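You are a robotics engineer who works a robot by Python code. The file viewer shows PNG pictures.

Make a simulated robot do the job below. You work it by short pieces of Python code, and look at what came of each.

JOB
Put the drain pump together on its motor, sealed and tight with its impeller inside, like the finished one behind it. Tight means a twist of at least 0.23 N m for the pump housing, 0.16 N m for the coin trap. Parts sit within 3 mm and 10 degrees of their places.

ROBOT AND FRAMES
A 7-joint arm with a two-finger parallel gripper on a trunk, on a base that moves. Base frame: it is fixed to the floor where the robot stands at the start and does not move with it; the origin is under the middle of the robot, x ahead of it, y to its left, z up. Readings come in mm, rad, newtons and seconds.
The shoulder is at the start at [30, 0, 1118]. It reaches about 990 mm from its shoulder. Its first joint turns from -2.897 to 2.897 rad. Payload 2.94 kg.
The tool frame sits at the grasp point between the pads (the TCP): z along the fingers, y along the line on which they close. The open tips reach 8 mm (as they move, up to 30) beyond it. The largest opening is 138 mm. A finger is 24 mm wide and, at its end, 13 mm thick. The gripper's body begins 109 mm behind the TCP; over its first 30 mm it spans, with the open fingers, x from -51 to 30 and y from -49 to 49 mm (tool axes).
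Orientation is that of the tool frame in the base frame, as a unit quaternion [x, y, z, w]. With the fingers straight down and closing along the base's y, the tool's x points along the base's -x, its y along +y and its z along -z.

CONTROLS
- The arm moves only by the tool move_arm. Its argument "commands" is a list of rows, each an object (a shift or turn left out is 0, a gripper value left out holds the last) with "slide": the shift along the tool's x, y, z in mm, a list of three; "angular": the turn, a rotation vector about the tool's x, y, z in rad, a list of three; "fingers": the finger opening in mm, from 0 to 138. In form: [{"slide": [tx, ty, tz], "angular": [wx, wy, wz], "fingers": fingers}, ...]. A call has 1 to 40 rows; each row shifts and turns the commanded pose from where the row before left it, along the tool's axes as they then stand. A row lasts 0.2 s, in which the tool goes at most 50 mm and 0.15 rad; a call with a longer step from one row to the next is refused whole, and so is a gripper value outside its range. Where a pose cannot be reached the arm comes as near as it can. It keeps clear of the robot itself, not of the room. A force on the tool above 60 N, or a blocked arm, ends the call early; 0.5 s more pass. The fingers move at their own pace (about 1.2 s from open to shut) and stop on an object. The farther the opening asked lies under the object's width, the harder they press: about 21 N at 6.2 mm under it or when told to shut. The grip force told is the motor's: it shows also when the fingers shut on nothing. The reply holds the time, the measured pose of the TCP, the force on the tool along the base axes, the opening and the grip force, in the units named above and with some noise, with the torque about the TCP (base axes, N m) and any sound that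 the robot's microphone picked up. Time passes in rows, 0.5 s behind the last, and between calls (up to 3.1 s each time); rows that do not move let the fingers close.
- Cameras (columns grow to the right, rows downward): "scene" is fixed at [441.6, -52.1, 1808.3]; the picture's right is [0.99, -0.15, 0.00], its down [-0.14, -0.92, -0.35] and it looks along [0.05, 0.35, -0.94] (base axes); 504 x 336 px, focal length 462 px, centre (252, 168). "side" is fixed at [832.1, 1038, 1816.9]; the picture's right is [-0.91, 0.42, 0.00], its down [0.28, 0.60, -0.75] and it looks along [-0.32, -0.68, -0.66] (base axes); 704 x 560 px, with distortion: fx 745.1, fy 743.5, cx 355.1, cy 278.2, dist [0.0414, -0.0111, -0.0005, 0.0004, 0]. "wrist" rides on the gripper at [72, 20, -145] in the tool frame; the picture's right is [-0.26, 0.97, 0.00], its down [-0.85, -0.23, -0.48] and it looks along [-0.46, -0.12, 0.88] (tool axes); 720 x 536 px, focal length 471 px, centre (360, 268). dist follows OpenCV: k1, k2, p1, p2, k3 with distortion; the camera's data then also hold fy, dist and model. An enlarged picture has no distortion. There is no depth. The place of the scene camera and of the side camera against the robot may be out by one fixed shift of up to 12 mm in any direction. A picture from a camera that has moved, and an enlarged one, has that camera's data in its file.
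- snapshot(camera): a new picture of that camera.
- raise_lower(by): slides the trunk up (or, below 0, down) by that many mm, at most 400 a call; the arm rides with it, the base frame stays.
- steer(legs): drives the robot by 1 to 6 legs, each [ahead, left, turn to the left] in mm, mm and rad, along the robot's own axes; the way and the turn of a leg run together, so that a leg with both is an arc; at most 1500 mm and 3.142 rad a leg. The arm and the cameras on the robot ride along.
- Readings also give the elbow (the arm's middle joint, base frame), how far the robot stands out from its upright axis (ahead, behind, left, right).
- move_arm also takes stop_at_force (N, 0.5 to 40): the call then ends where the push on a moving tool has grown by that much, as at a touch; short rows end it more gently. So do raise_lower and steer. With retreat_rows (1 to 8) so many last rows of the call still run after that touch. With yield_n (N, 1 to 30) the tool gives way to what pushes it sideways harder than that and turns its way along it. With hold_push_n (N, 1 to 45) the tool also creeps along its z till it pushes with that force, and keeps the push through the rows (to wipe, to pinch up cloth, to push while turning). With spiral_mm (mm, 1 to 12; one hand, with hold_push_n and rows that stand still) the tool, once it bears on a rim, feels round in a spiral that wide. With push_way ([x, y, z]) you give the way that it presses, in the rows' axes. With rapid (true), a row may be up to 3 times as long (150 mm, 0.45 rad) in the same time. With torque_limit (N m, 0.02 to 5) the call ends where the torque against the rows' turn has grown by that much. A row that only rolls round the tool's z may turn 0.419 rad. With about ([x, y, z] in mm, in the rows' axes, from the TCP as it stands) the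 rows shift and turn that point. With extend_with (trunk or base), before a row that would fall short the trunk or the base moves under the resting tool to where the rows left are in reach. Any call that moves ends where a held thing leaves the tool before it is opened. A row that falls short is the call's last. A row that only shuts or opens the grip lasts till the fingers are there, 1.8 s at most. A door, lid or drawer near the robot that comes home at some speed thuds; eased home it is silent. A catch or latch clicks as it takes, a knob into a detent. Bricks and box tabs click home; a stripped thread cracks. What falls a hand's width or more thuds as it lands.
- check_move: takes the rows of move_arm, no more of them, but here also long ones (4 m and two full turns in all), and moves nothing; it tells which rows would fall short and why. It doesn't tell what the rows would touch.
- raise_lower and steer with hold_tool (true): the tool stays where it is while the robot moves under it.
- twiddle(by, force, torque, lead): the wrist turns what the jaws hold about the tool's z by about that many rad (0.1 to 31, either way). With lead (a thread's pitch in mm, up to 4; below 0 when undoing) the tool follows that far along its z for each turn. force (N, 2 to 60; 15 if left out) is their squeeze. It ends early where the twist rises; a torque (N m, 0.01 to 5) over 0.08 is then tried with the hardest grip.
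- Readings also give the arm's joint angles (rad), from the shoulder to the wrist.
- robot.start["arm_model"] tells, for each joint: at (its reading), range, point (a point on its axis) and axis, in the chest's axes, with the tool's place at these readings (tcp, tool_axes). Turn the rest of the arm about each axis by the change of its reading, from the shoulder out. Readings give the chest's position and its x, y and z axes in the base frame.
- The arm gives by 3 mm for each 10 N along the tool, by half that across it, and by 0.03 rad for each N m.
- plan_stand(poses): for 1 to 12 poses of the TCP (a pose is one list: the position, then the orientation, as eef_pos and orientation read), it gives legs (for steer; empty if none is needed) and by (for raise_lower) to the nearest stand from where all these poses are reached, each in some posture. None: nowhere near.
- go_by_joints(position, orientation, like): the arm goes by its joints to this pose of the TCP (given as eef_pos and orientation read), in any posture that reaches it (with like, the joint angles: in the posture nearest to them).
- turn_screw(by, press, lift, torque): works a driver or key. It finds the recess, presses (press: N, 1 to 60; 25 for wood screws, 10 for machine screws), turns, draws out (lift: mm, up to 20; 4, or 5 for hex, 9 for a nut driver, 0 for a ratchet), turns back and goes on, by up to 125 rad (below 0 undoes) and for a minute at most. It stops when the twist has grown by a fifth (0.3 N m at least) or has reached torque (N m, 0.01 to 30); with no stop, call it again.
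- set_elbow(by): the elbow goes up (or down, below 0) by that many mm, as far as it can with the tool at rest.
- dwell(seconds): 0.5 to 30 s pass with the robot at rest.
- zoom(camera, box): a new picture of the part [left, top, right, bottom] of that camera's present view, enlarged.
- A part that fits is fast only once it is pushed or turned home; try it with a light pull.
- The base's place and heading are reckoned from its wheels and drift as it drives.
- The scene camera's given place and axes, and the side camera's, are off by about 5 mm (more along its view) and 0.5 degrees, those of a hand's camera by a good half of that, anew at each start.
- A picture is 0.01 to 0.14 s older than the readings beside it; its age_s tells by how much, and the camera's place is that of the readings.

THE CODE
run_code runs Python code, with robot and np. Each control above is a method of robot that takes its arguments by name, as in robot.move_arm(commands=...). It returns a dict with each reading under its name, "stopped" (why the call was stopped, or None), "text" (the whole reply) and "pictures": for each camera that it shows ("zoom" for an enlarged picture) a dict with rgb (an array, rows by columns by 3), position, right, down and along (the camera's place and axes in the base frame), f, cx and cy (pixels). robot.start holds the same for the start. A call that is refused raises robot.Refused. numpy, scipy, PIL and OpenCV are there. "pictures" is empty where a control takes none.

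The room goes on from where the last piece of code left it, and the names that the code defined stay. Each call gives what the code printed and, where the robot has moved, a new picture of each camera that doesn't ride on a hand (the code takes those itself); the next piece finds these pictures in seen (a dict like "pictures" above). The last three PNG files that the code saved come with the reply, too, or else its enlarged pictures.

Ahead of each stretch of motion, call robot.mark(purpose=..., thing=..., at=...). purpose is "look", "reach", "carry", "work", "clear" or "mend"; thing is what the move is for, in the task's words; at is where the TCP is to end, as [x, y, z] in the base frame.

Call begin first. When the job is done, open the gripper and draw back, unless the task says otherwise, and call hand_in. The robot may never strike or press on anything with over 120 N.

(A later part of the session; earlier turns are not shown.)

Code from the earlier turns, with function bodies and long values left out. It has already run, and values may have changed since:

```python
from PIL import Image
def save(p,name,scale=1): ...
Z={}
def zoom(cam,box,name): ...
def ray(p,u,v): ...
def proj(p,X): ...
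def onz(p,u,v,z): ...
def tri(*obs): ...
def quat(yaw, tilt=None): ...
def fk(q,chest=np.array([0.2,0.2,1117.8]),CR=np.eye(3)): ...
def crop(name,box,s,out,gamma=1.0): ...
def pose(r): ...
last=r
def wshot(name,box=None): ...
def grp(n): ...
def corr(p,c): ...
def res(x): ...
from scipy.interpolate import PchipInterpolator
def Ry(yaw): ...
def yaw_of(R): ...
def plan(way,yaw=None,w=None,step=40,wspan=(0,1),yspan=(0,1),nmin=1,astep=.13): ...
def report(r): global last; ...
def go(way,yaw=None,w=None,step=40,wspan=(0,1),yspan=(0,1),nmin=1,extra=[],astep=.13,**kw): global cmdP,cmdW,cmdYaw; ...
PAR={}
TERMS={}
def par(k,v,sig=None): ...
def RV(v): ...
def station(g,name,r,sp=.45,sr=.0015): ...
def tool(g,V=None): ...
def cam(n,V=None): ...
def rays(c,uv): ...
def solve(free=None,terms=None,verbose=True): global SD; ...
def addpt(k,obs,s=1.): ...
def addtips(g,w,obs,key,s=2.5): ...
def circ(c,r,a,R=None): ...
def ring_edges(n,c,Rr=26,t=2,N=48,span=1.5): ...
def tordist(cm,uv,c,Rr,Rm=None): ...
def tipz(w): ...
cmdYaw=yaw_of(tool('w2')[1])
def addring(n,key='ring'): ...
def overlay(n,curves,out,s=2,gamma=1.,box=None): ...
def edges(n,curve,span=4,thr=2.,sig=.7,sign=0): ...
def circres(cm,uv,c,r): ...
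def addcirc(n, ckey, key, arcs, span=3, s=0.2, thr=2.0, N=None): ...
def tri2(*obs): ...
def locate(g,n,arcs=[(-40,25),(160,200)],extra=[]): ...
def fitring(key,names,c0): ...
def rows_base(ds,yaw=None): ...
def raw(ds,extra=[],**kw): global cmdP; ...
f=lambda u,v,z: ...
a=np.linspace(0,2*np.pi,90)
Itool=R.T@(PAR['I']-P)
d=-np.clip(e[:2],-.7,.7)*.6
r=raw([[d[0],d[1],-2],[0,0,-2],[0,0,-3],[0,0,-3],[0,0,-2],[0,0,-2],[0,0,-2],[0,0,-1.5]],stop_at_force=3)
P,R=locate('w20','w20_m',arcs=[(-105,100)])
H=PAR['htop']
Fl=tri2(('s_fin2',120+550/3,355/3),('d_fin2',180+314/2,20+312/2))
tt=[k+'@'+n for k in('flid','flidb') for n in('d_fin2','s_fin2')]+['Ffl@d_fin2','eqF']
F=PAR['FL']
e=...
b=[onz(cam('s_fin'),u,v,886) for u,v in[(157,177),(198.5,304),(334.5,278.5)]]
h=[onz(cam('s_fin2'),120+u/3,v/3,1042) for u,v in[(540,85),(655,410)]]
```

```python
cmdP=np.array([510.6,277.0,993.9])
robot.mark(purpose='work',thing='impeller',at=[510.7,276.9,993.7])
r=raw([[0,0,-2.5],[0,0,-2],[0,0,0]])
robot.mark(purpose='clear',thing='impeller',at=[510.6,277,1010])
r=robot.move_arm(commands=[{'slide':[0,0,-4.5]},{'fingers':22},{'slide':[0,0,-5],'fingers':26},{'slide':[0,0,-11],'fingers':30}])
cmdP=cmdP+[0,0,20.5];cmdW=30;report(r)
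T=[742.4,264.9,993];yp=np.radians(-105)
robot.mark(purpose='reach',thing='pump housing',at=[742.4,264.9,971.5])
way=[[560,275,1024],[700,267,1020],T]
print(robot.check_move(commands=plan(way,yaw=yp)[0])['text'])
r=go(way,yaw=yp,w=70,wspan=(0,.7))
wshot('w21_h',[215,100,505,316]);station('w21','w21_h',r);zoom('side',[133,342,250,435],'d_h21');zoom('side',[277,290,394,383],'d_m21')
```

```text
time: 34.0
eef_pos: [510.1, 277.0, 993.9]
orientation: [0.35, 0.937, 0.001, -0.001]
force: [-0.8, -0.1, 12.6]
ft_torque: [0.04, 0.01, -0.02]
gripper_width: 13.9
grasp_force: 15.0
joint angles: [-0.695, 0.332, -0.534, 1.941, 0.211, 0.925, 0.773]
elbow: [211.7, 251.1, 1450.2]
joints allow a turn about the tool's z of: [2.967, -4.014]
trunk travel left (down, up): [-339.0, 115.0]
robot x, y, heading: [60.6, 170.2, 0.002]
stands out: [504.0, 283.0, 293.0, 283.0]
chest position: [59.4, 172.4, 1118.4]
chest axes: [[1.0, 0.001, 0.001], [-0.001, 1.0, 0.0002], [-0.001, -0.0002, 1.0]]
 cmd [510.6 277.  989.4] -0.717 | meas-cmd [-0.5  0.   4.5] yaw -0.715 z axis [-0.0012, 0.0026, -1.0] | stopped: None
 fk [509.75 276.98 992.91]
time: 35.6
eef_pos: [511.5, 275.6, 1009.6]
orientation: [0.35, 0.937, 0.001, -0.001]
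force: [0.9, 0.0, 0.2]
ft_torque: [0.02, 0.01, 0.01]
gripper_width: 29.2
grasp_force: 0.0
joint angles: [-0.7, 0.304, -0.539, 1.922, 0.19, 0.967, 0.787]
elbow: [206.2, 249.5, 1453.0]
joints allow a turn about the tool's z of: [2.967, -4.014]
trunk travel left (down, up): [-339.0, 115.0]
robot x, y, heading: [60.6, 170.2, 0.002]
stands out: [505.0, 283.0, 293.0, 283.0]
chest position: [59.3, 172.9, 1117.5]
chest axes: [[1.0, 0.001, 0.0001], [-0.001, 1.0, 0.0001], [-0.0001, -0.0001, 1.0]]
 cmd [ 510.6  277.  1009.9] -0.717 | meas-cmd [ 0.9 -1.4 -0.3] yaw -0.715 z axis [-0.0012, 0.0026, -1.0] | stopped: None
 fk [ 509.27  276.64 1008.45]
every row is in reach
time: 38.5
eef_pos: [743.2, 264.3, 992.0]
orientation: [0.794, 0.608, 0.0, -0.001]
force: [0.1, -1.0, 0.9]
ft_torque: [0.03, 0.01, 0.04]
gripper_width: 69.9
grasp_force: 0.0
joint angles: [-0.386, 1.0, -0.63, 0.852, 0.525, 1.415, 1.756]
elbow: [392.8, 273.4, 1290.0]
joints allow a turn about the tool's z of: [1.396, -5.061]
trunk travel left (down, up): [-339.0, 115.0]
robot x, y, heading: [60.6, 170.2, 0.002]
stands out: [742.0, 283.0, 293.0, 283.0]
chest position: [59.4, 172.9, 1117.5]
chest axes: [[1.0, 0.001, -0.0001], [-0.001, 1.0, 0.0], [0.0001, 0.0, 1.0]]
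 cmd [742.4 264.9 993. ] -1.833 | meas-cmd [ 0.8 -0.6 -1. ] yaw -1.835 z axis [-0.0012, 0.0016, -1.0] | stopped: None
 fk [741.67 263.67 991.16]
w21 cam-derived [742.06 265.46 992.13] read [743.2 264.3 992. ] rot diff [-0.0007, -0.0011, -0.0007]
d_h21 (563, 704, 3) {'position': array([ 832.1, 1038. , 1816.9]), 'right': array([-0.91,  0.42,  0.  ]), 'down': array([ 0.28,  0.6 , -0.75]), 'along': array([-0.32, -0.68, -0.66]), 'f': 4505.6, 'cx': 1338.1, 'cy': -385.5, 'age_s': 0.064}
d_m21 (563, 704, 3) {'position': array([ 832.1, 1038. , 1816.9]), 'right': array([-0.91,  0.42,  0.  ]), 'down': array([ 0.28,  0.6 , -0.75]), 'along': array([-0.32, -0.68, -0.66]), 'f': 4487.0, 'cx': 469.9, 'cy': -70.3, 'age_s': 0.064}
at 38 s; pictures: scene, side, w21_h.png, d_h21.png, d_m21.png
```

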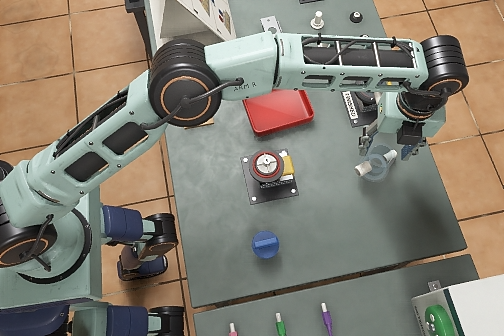

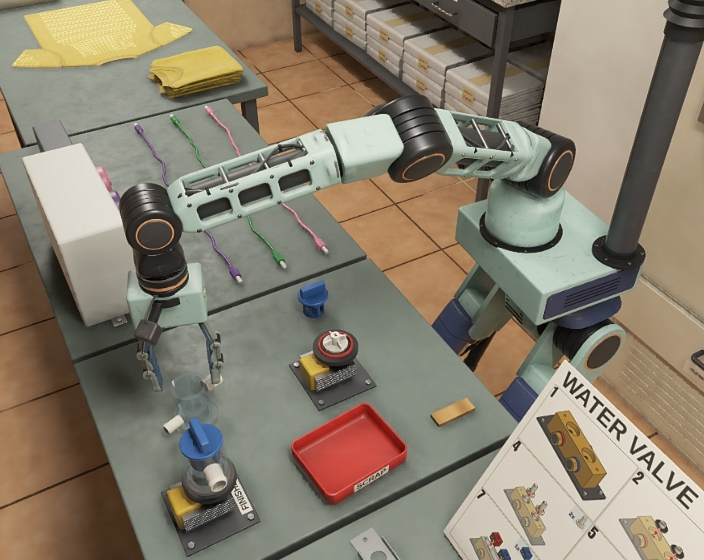

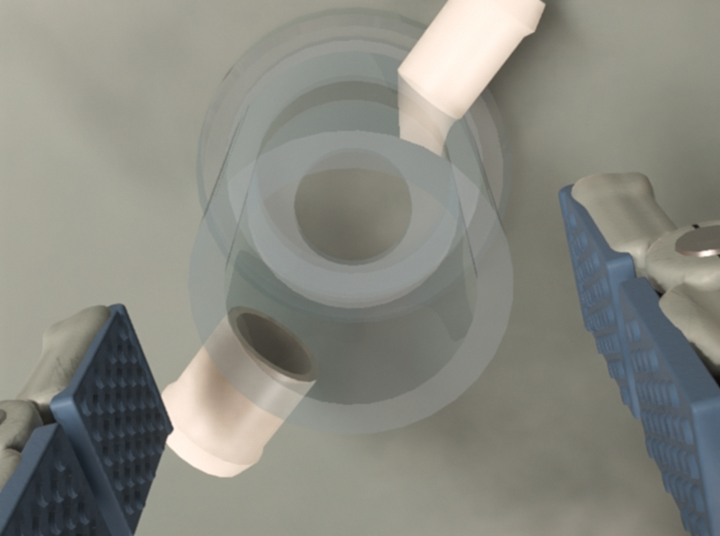

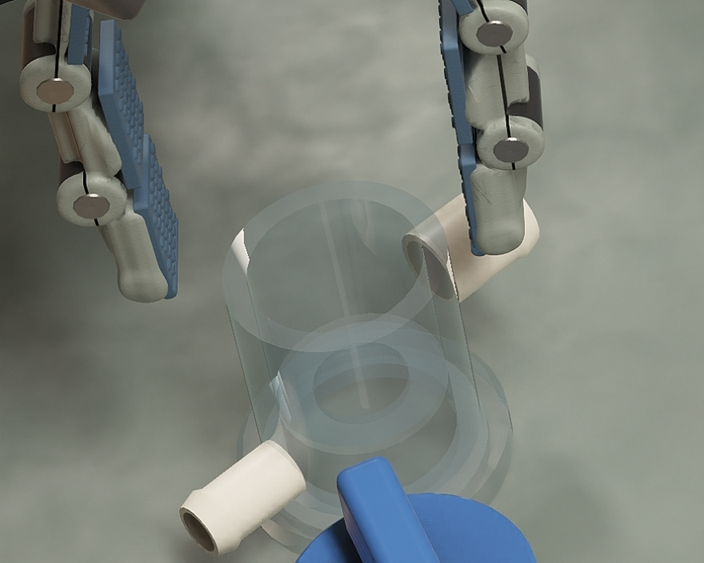

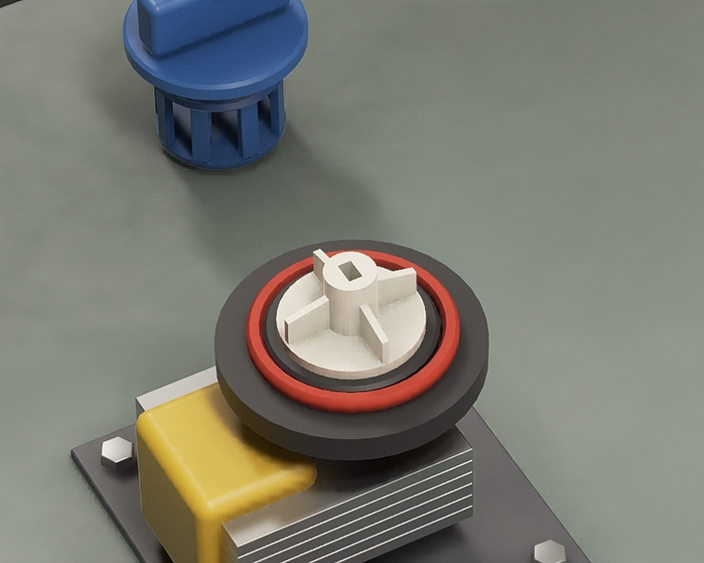

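```python
for sp in(5,2):
    addcirc('w21_h','htop','ho',[(-50,15),(100,215)],span=sp,thr=.8);addcirc('w21_h','htop','hi',[(110,200)],span=sp,thr=.8)
    solve(['st_w21'],['ho@w21_h','hi@w21_h'])
P,R=tool('w21');print(P,R.T@(PAR['htop']-P),PAR['htop']-P)
zoom('scene',[225,135,309,191],'s_m21')
overlay('s_m21',[circ(PAR['M'],36,a),circ(PAR['M']+[0,0,25],7.1,a[::3]),circ(PAR['M']+[0,0,7.6],19.7,a[::2])],'c1.png',4,box=(130,80,370,300))
overlay('w21_h',[circ(PAR['htop'],27.5,a),circ(PAR['htop'],21.4,a),circ([*PAR['htop'][:2],878],34,a)],'c2.png')
```

```text
cost 23.294365932475372 {'ho@w21_h': 1.3, 'hi@w21_h': 2.1}
cost 3.5111862681786787 {'ho@w21_h': 0.6, 'hi@w21_h': 0.3}
[743.19 264.79 991.93] [-0.12 -0.76 38.99] [ -0.77   0.14 -38.99]
s_m21 (336, 504, 3) {'position': array([ 441.6,  -52.1, 1808.3]), 'right': array([ 0.99, -0.15,  0.  ]), 'down': array([-0.14, -0.92, -0.35]), 'along': array([ 0.05,  0.35, -0.94]), 'f': 2769.5, 'cx': 162.0, 'cy': 198.0, 'age_s': 0.08}
at 38 s; pictures: s_m21.png, c1.png, c2.png
```

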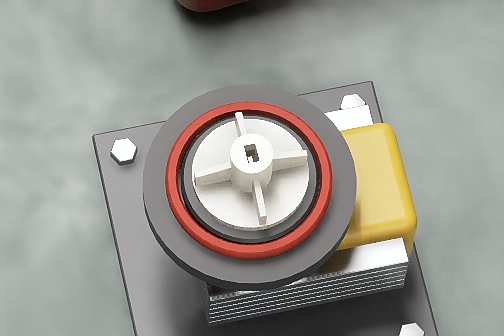

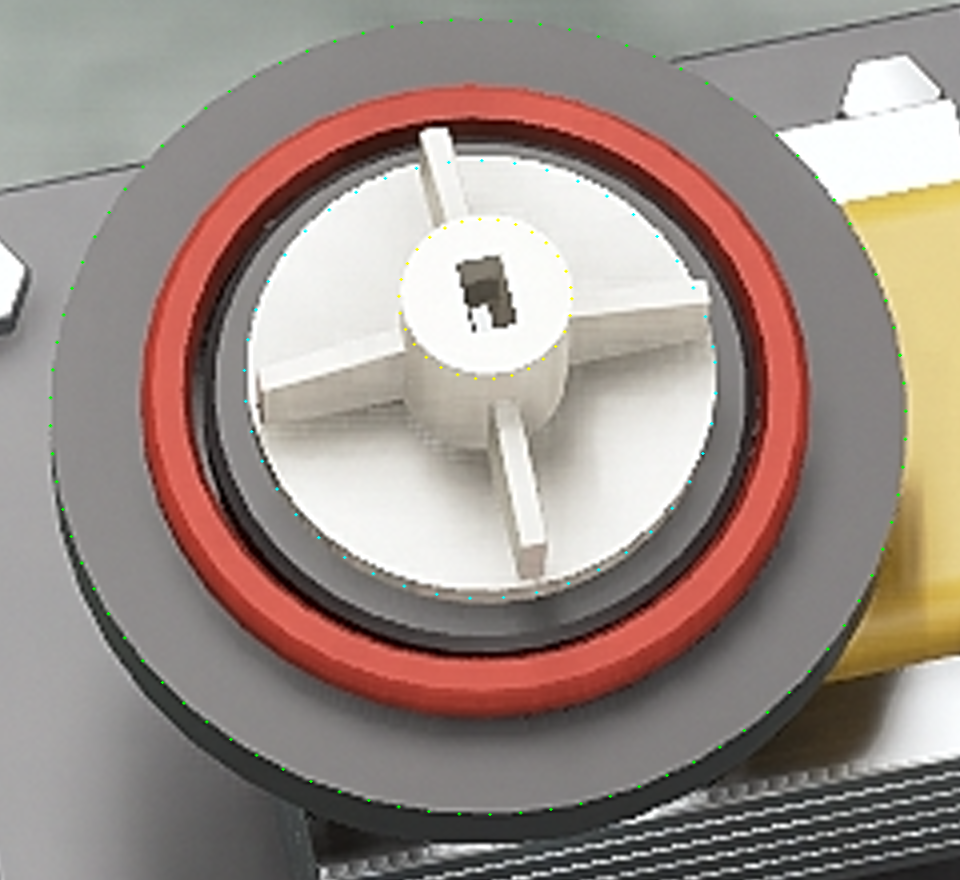

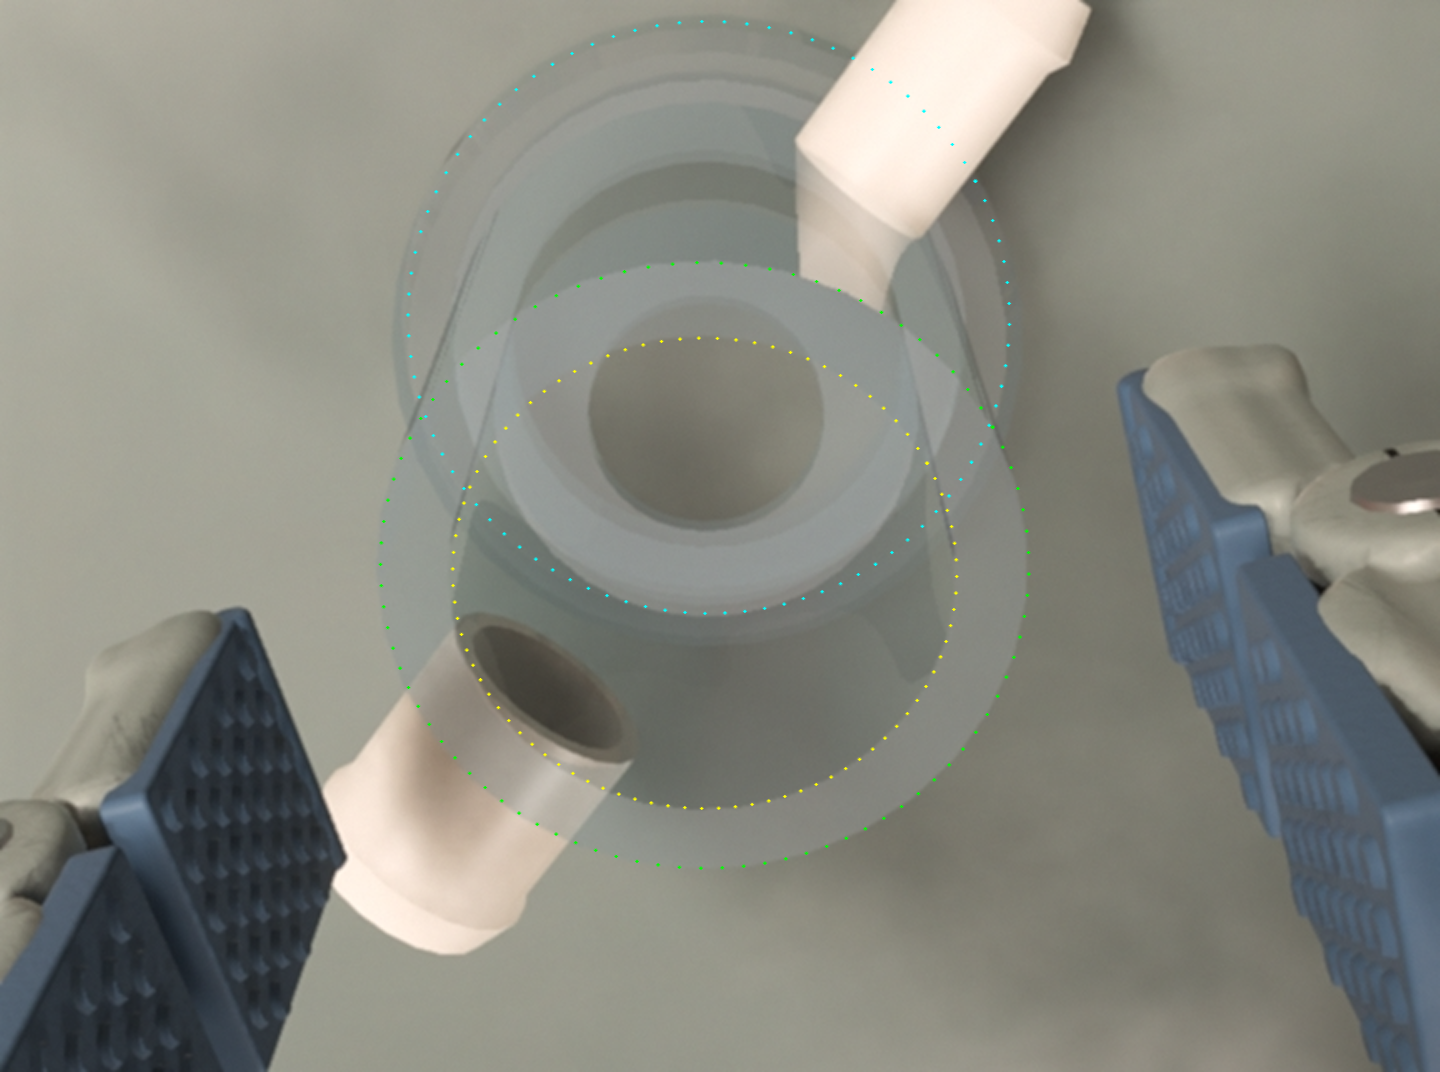

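```python
cmdP=tool('w21')[0].copy()
r=go([742.6,264.9,971.0],w=64,step=8)
wshot('w22_h',[215,110,505,326]);station('w22','w22_h',r)
for sp in(8,2):
    addcirc('w22_h','htop','ho',[(-50,15),(130,215)],span=sp,thr=.8);addcirc('w22_h','htop','hi',[(110,200)],span=sp,thr=.8)
    solve(['st_w22'],['ho@w22_h','hi@w22_h'])
P,R=tool('w22');print(P,R.T@(PAR['htop']-P),PAR['htop']-P)
overlay('w22_h',[circ(PAR['htop'],27.5,a),circ(PAR['htop'],21.4,a)],'c2.png')
```

```text
time: 39.5
eef_pos: [743.4, 264.2, 971.2]
orientation: [0.794, 0.608, 0.0, -0.001]
force: [0.4, 0.4, 0.0]
ft_torque: [0.0, 0.03, -0.04]
gripper_width: 65.1
grasp_force: 0.0
joint angles: [-0.393, 1.012, -0.621, 0.89, 0.529, 1.37, 1.747]
elbow: [393.1, 275.6, 1285.2]
joints allow a turn about the tool's z of: [1.396, -5.061]
trunk travel left (down, up): [-339.0, 115.0]
robot x, y, heading: [60.6, 170.2, 0.002]
stands out: [742.0, 283.0, 293.0, 283.0]
chest position: [59.4, 173.0, 1117.5]
chest axes: [[1.0, 0.001, -0.0001], [-0.001, 1.0, 0.0], [0.0001, 0.0, 1.0]]
 cmd [742.6 264.9 971. ] -1.833 | meas-cmd [ 0.8 -0.7  0.2] yaw -1.835 z axis [-0.0012, 0.0016, -1.0] | stopped: None
 fk [740.66 265.08 970.72]
w22 cam-derived [741.76 265.45 971.73] read [743.4 264.2 971.2] rot diff [-0.0007, 0.001, -0.0004]
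cost 6.56929666750218 {'ho@w22_h': 1.2, 'hi@w22_h': 0.3}
cost 0.5966105844109597 {'ho@w22_h': 0.2, 'hi@w22_h': 0.3}
[742.65 264.84 971.46] [ 0.01 -0.22 18.52] [ -0.24   0.09 -18.52]
at 40 s; pictures: scene, side, w22_h.png, c2.png
```

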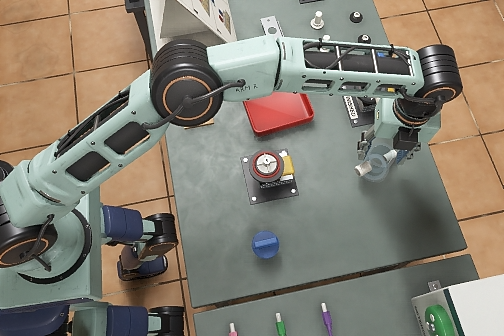

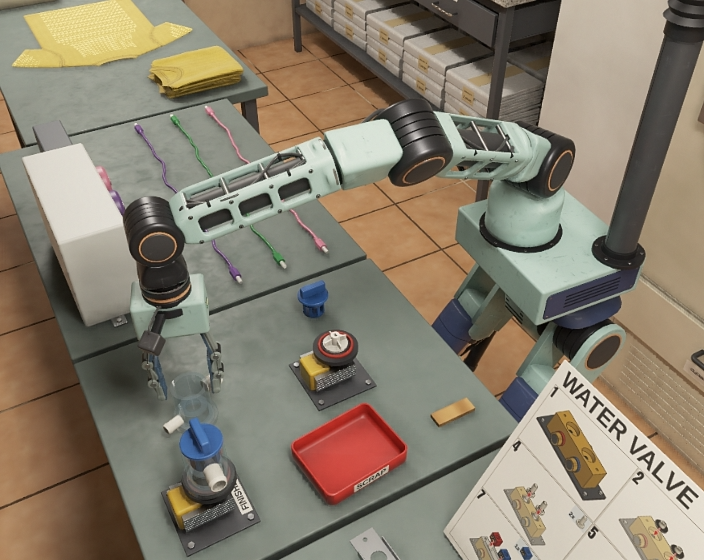

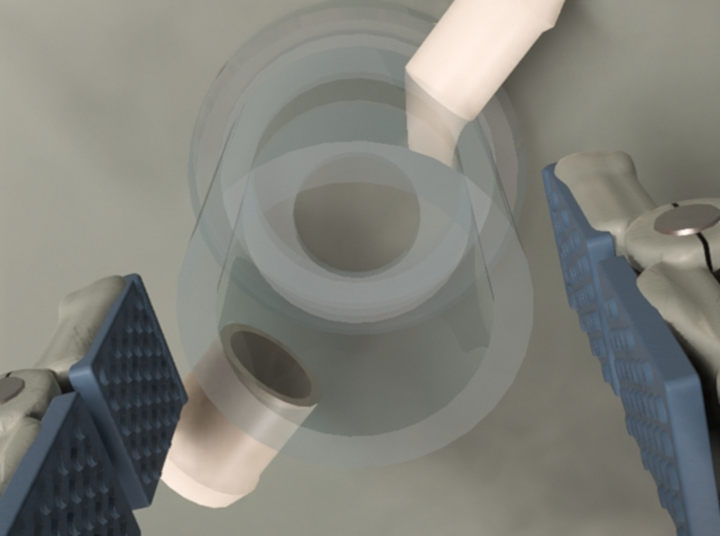

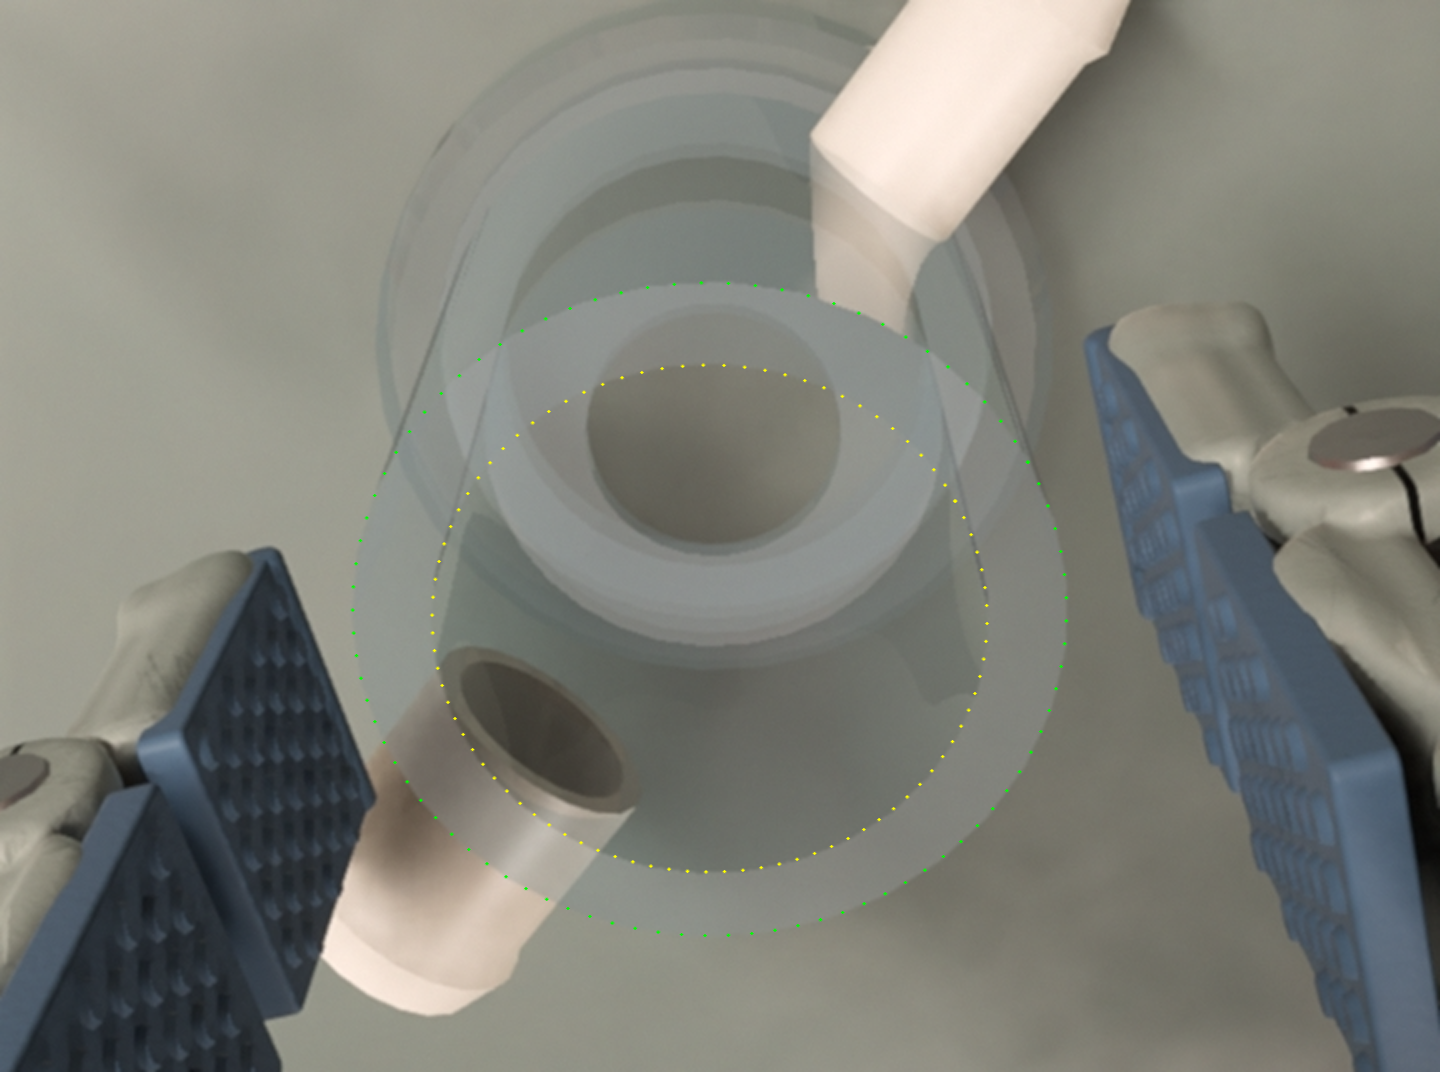

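```python
def plan2(way,yaw,n,w=None,wspan=(0,1),lead=1):
    pts_=np.vstack([cmdP,np.array(way,float)]);seg=np.r_[0,np.cumsum(np.linalg.norm(np.diff(pts_,axis=0),axis=1))]
    t=np.linspace(0,1,n+1);s=.7*t+.3*t*t*(3-2*t);P=PchipInterpolator(seg/seg[-1],pts_)(np.clip(s,0,1))
    v=np.ones(n);v[:lead]=0;v[lead]=.5;v[-1]=.4;Y=cmdYaw+(yaw-cmdYaw)*np.r_[0,np.cumsum(v)]/v.sum()
    rows=[{'slide':(Ry(Y[i]).T@(P[i+1]-P[i])).tolist(),'angular':[0,0,-(Y[i+1]-Y[i])]} for i in range(n)]
    if w is not None:
        for i,row in enumerate(rows): row['fingers']=float(cmdW+(w-cmdW)*np.clip((s[i+1]-wspan[0])/(wspan[1]-wspan[0]),0,1))
    print('max turn',np.abs(np.diff(Y)).max(),'max step',np.linalg.norm(np.diff(P,axis=0),axis=1).max());return rows
cmdP=tool('w22')[0].copy();ys=np.radians(160);T=np.array([509.6,277.6,1072])
rows=plan2([[738,265,1005],[680,267,1068],[580,273,1088],T],ys,34)
ck=robot.check_move(commands=rows)['text'];print(ck)
if 'every row is in reach' in ck:
    r=robot.move_arm(commands=[{'fingers':57},{'fingers':0},{}]);cmdW=0;report(r)
    if 52<r['gripper_width']<57:
        robot.mark(purpose='carry',thing='pump housing',at=[509.6,277.6,1043])
        r=robot.move_arm(commands=rows);cmdP=T.copy();cmdYaw=ys;report(r)
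        wshot('w23_h',[200,80,520,318]);station('w23','w23_h',r);zoom('side',[277,275,394,368],'d_m23');zoom('scene',[225,130,309,186],'s_m23')
```

```text
max turn 0.14498816670172365 max step 10.36241782254109
every row is in reach
time: 40.7
eef_pos: [743.3, 264.3, 971.3]
orientation: [0.794, 0.608, 0.0, -0.001]
force: [-0.1, 0.1, 0.0]
mean force: [-0.1, -0.14, 0.09]
ft_torque: [0.01, -0.02, 0.03]
gripper_width: 54.5
grasp_force: 21.0
joint angles: [-0.394, 1.012, -0.621, 0.89, 0.529, 1.368, 1.747]
elbow: [394.2, 277.7, 1284.8]
joints allow a turn about the tool's z of: [1.396, -5.061]
trunk travel left (down, up): [-339.0, 115.0]
robot x, y, heading: [60.6, 170.2, 0.002]
stands out: [741.0, 283.0, 293.0, 283.0]
chest position: [59.4, 173.0, 1117.5]
chest axes: [[1.0, 0.001, 0.0], [-0.001, 1.0, 0.0], [0.0, 0.0, 1.0]]
 cmd [742.65 264.84 971.46] -1.833 | meas-cmd [ 0.65 -0.54 -0.16] yaw -1.835 z axis [-0.0012, 0.0016, -1.0] | stopped: None
 fk [741.12 265.69 970.79]
time: 47.9
eef_pos: [509.2, 277.3, 1071.9]
orientation: [0.985, -0.172, -0.001, -0.001]
force: [0.0, 0.1, 0.2]
ft_torque: [0.02, -0.04, -0.02]
gripper_width: 54.5
grasp_force: 20.5
joint angles: [-0.138, 0.19, 0.119, 1.833, -0.021, 1.121, -2.532]
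elbow: [192.5, 188.8, 1466.9]
joints allow a turn about the tool's z of: [6.283, -0.524]
trunk travel left (down, up): [-339.0, 115.0]
robot x, y, heading: [60.6, 170.2, 0.002]
stands out: [534.0, 283.0, 293.0, 283.0]
chest position: [59.2, 172.9, 1117.7]
chest axes: [[1.0, 0.001, 0.0002], [-0.001, 1.0, 0.0], [-0.0002, 0.0, 1.0]]
 cmd [ 509.6  277.6 1072. ] 2.793 | meas-cmd [-0.4 -0.3 -0.1] yaw 2.796 z axis [-0.0016, 0.0023, -1.0] | stopped: None
 fk [ 507.04  278.09 1071.09]
w23 cam-derived [ 509.62  277.49 1072.48] read [ 509.2  277.3 1071.9] rot diff [0.0009, 0.0007, -0.0001]
d_m23 (563, 704, 3) {'position': array([ 832.1, 1038. , 1816.9]), 'right': array([-0.91,  0.42,  0.  ]), 'down': array([ 0.28,  0.6 , -0.75]), 'along': array([-0.32, -0.68, -0.66]), 'f': 4487.0, 'cx': 469.9, 'cy': 20.2, 'age_s': 0.037}
s_m23 (336, 504, 3) {'position': array([ 441.6,  -52.1, 1808.3]), 'right': array([ 0.99, -0.15,  0.  ]), 'down': array([-0.14, -0.92, -0.35]), 'along': array([ 0.05,  0.35, -0.94]), 'f': 2769.5, 'cx': 162.0, 'cy': 228.0, 'age_s': 0.054}
at 48 s; pictures: scene, side, w23_h.png, d_m23.png, s_m23.png
```

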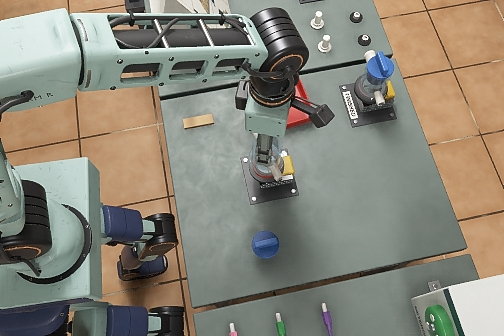

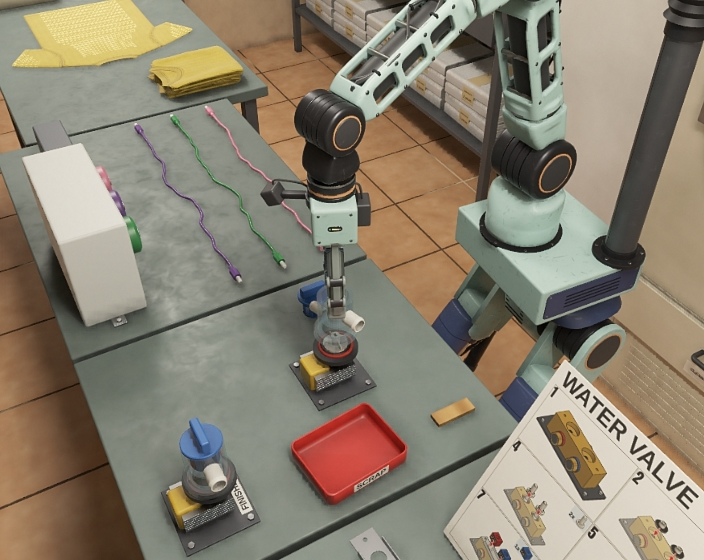

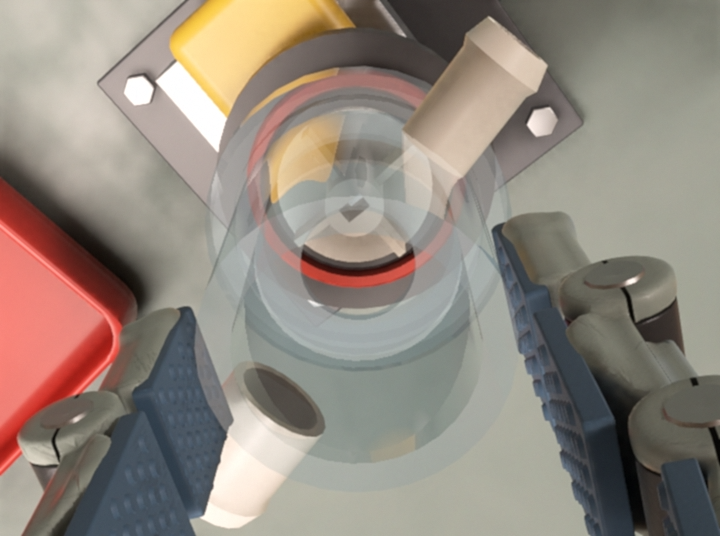

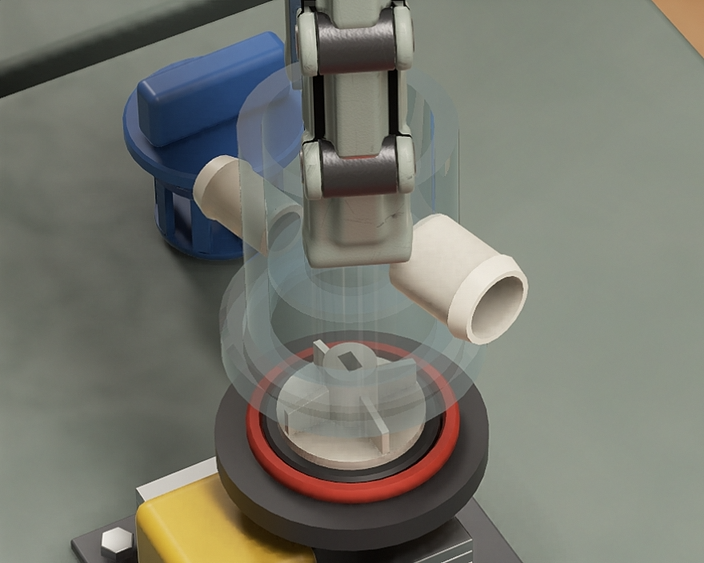

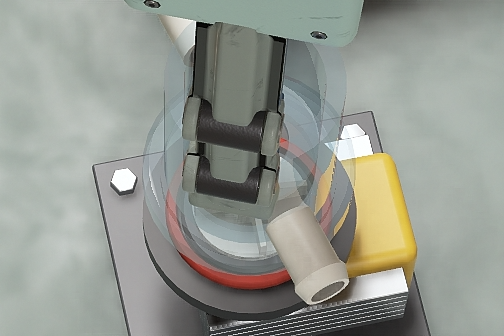

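```python
addpt('b++',[('w23_h',139,90)]);addpt('b--',[('w23_h',542,122)])
P,R=locate('w23','w23_h',arcs=[(-50,20)],extra=['b--@w23_h','b++@w23_h'])
def hous_curves(P,R,top=18.5):
    return [circ(P+R@[0,0,top],27.5,a,R),circ(P+R@[0,0,top],21.4,a,R),circ(P+R@[0,0,top+75],34.2,a,R),circ(P+R@[0,0,top+65],34.2,a,R)]
print('bottom centre - M',P+R@[0,0,93.5]-PAR['M'])
overlay('w23_h',hous_curves(P,R),'c1.png',3,box=(170,10,560,520));overlay('d_m23',hous_curves(P,R),'c2.png',3,box=(190,40,540,480));overlay('s_m23',hous_curves(P,R),'c3.png',4,box=(120,10,380,330))
```

```text
w23 [ 508.19  278.21 1072.2 ] yaw 2.795716674300987 z [-0.0019, 0.0025, -1.0]
bottom centre - M [-1.6   0.81 32.49]
at 48 s; pictures: c1.png, c2.png, c3.png
```

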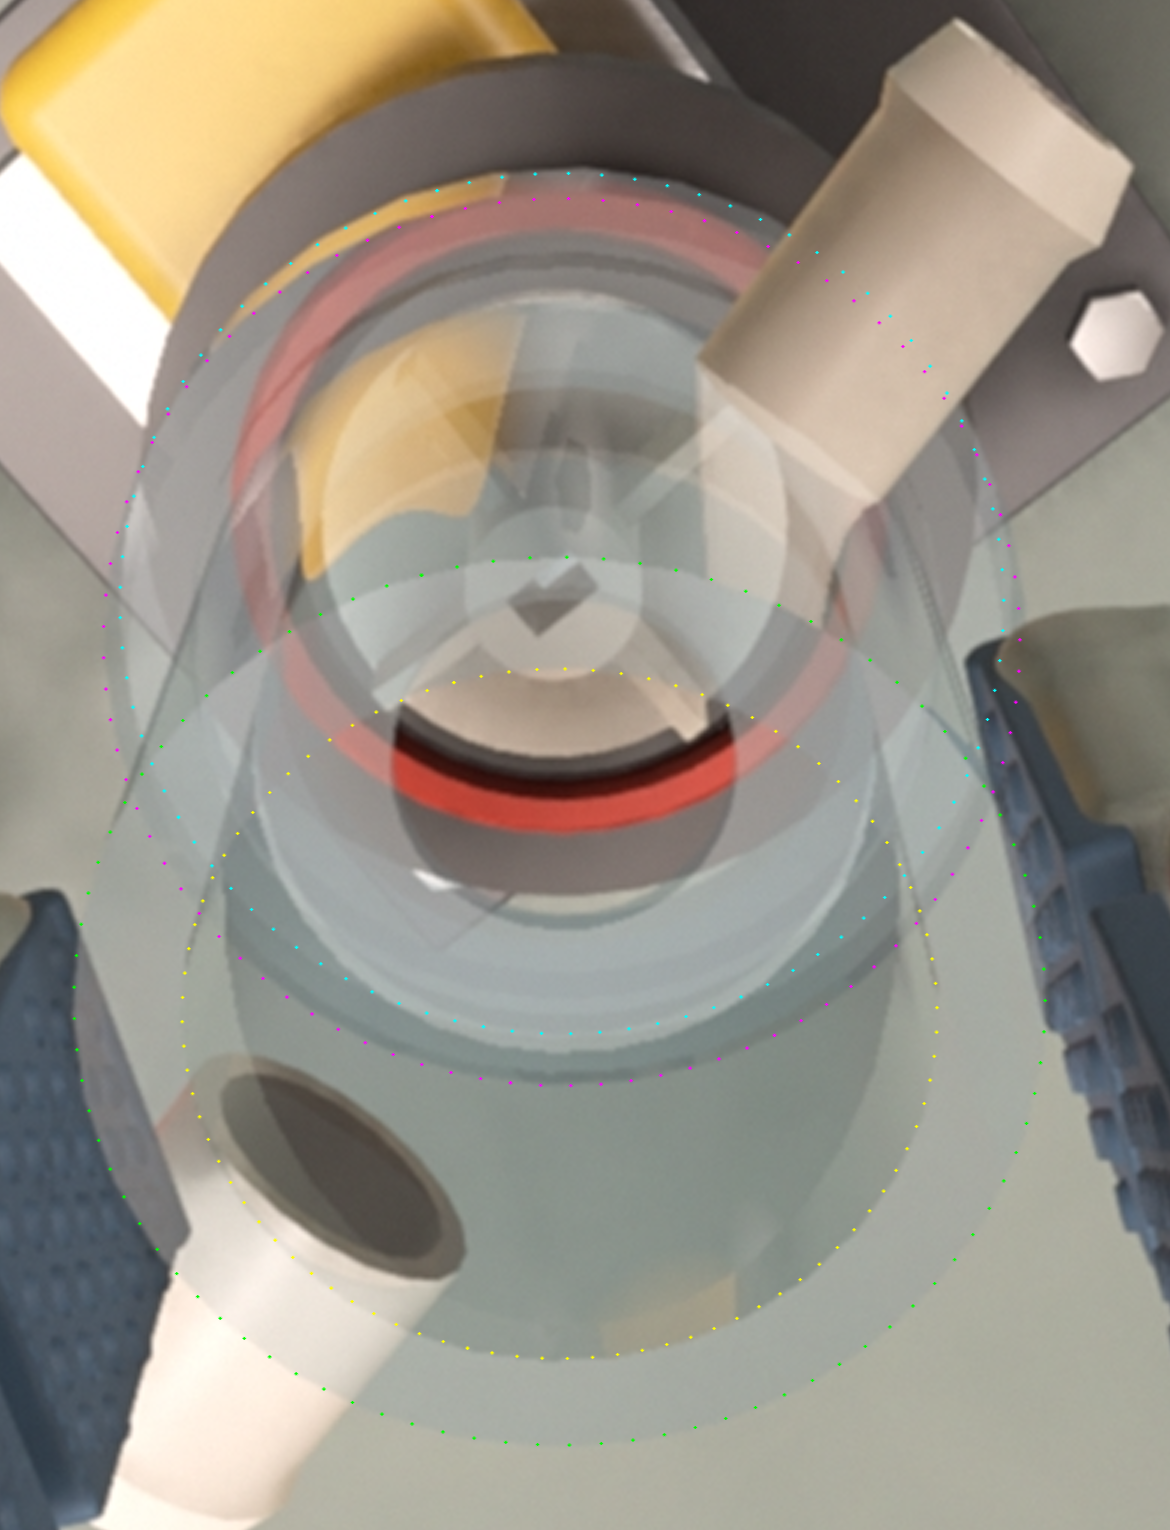

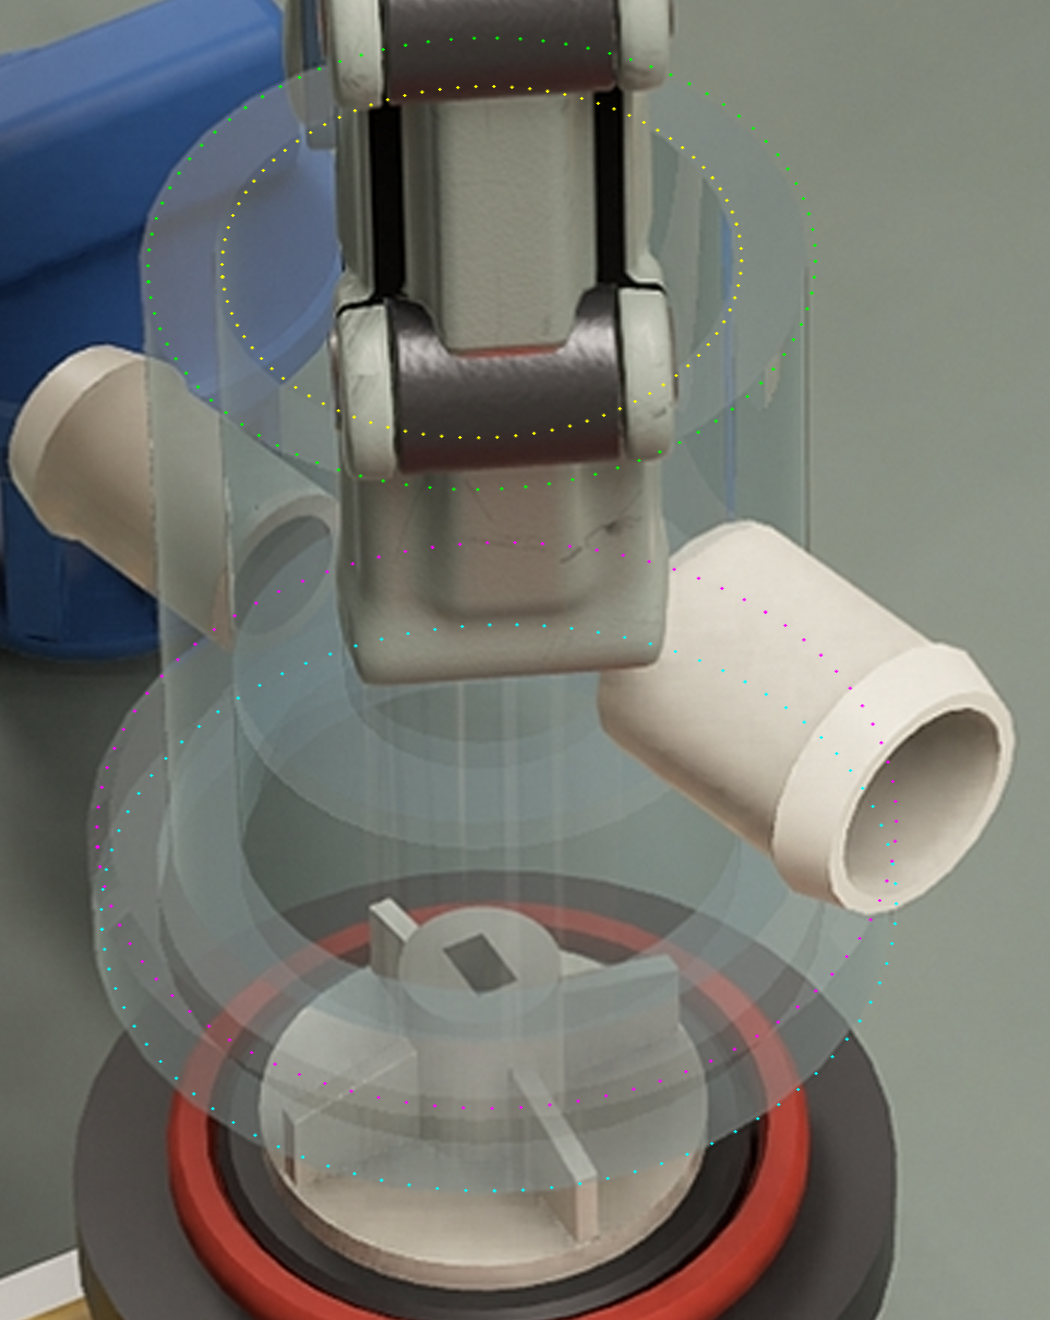

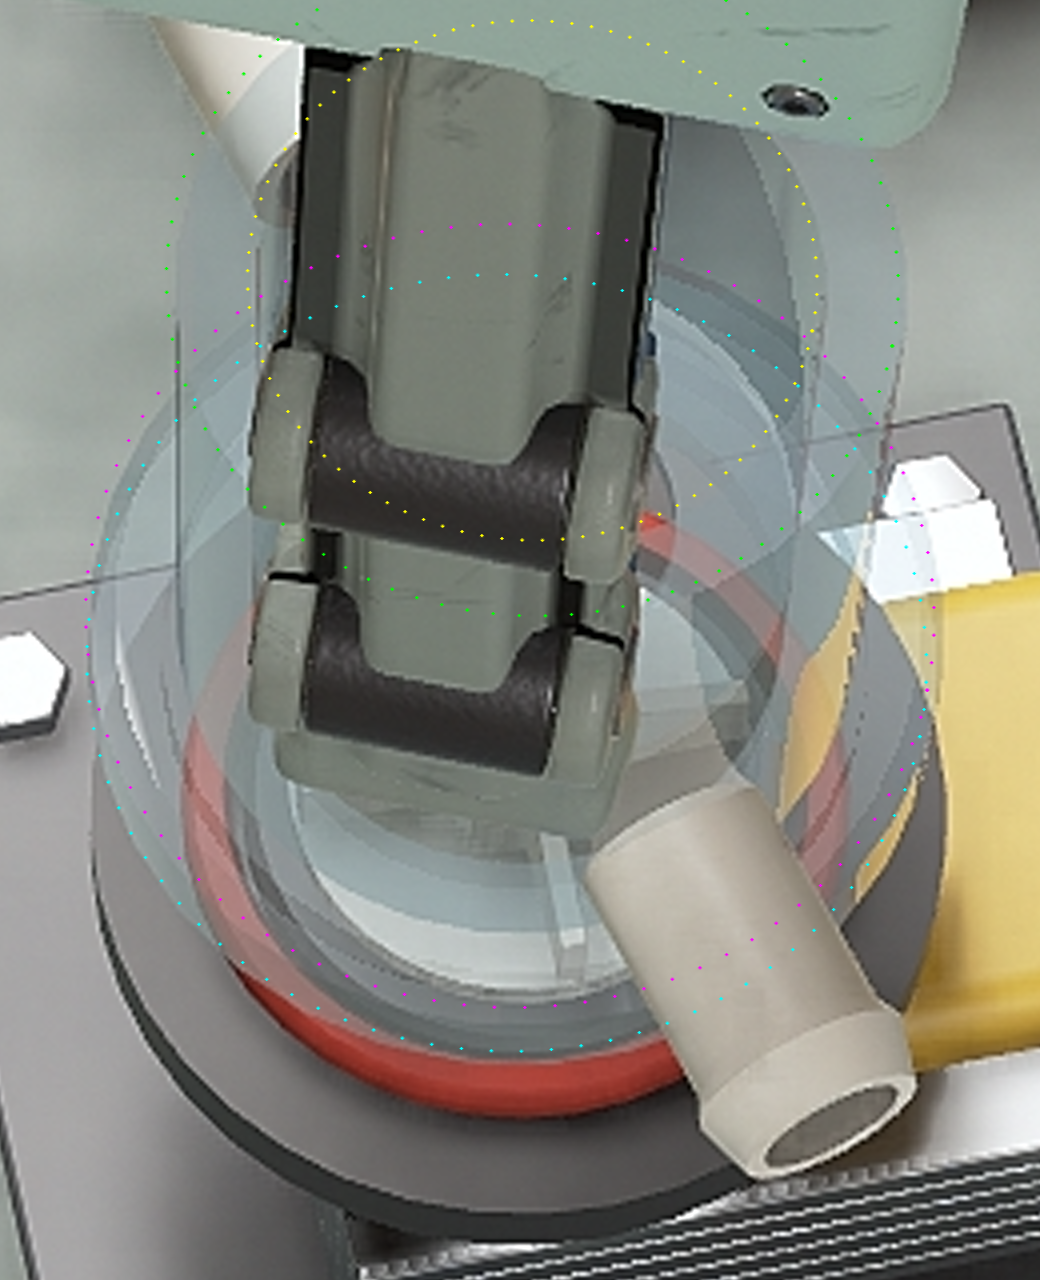

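```python
cmdP=np.array([508.7,277.9,1072.2])
r=go([[509.7,277.4,1062],[509.7,277.4,1049.5]],step=8)
def look(i,arcs=[(-50,15)]):
    g='w%d'%i
    wshot(g+'_h',[200,80,520,318]);station(g,g+'_h',last);zoom('side',[277,275,394,368],'d_m%d'%i);zoom('scene',[225,130,309,186],'s_m%d'%i)
    return g
def zoom(cam_,box,name):
    p=robot.zoom(camera=cam_,box=box)['pictures']['zoom'];Z[name]=p;save(p,name+'.png');return p
g=look(24)
P,R=locate(g,g+'_h',arcs=[(-50,15)]);print('bottom centre - M',P+R@[0,0,93.5]-PAR['M'])
overlay(g+'_h',hous_curves(P,R)+[circ(PAR['M'],36,a)],'c1.png',3,box=(100,10,600,520));overlay('d_m24',hous_curves(P,R),'c2.png',3,box=(190,90,540,530));overlay('s_m24',hous_curves(P,R),'c3.png',4,box=(120,10,380,330))
```

```text
time: 49.2
eef_pos: [509.3, 277.0, 1051.7]
orientation: [0.985, -0.173, -0.002, -0.001]
force: [-0.6, 0.0, -2.2]
ft_torque: [0.03, -0.02, 0.01]
gripper_width: 54.5
grasp_force: 20.6
joint angles: [-0.138, 0.216, 0.119, 1.866, -0.024, 1.063, -2.527]
elbow: [198.8, 190.0, 1461.7]
joints allow a turn about the tool's z of: [5.76, -0.524]
trunk travel left (down, up): [-339.0, 115.0]
robot x, y, heading: [60.6, 170.2, 0.002]
stands out: [535.0, 283.0, 293.0, 283.0]
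chest position: [59.4, 173.0, 1117.7]
chest axes: [[1.0, 0.001, -0.0001], [-0.001, 1.0, 0.0], [0.0001, 0.0, 1.0]]
 cmd [ 509.7  277.4 1049.5] 2.793 | meas-cmd [-0.4 -0.4  2.2] yaw 2.794 z axis [-0.0036, 0.0027, -1.0] | stopped: None
 fk [ 508.2   278.32 1049.03]
w24 cam-derived [ 510.48  278.6  1049.82] read [ 509.3  277.  1051.7] rot diff [-0.0001, -0.0019, -0.0]
w24 [ 509.    278.06 1050.86] yaw 2.7938692632605573 z [-0.0033, 0.0029, -1.0]
bottom centre - M [-0.92  0.71 11.16]
at 49 s; pictures: scene, side, c1.png, c2.png, c3.png
```

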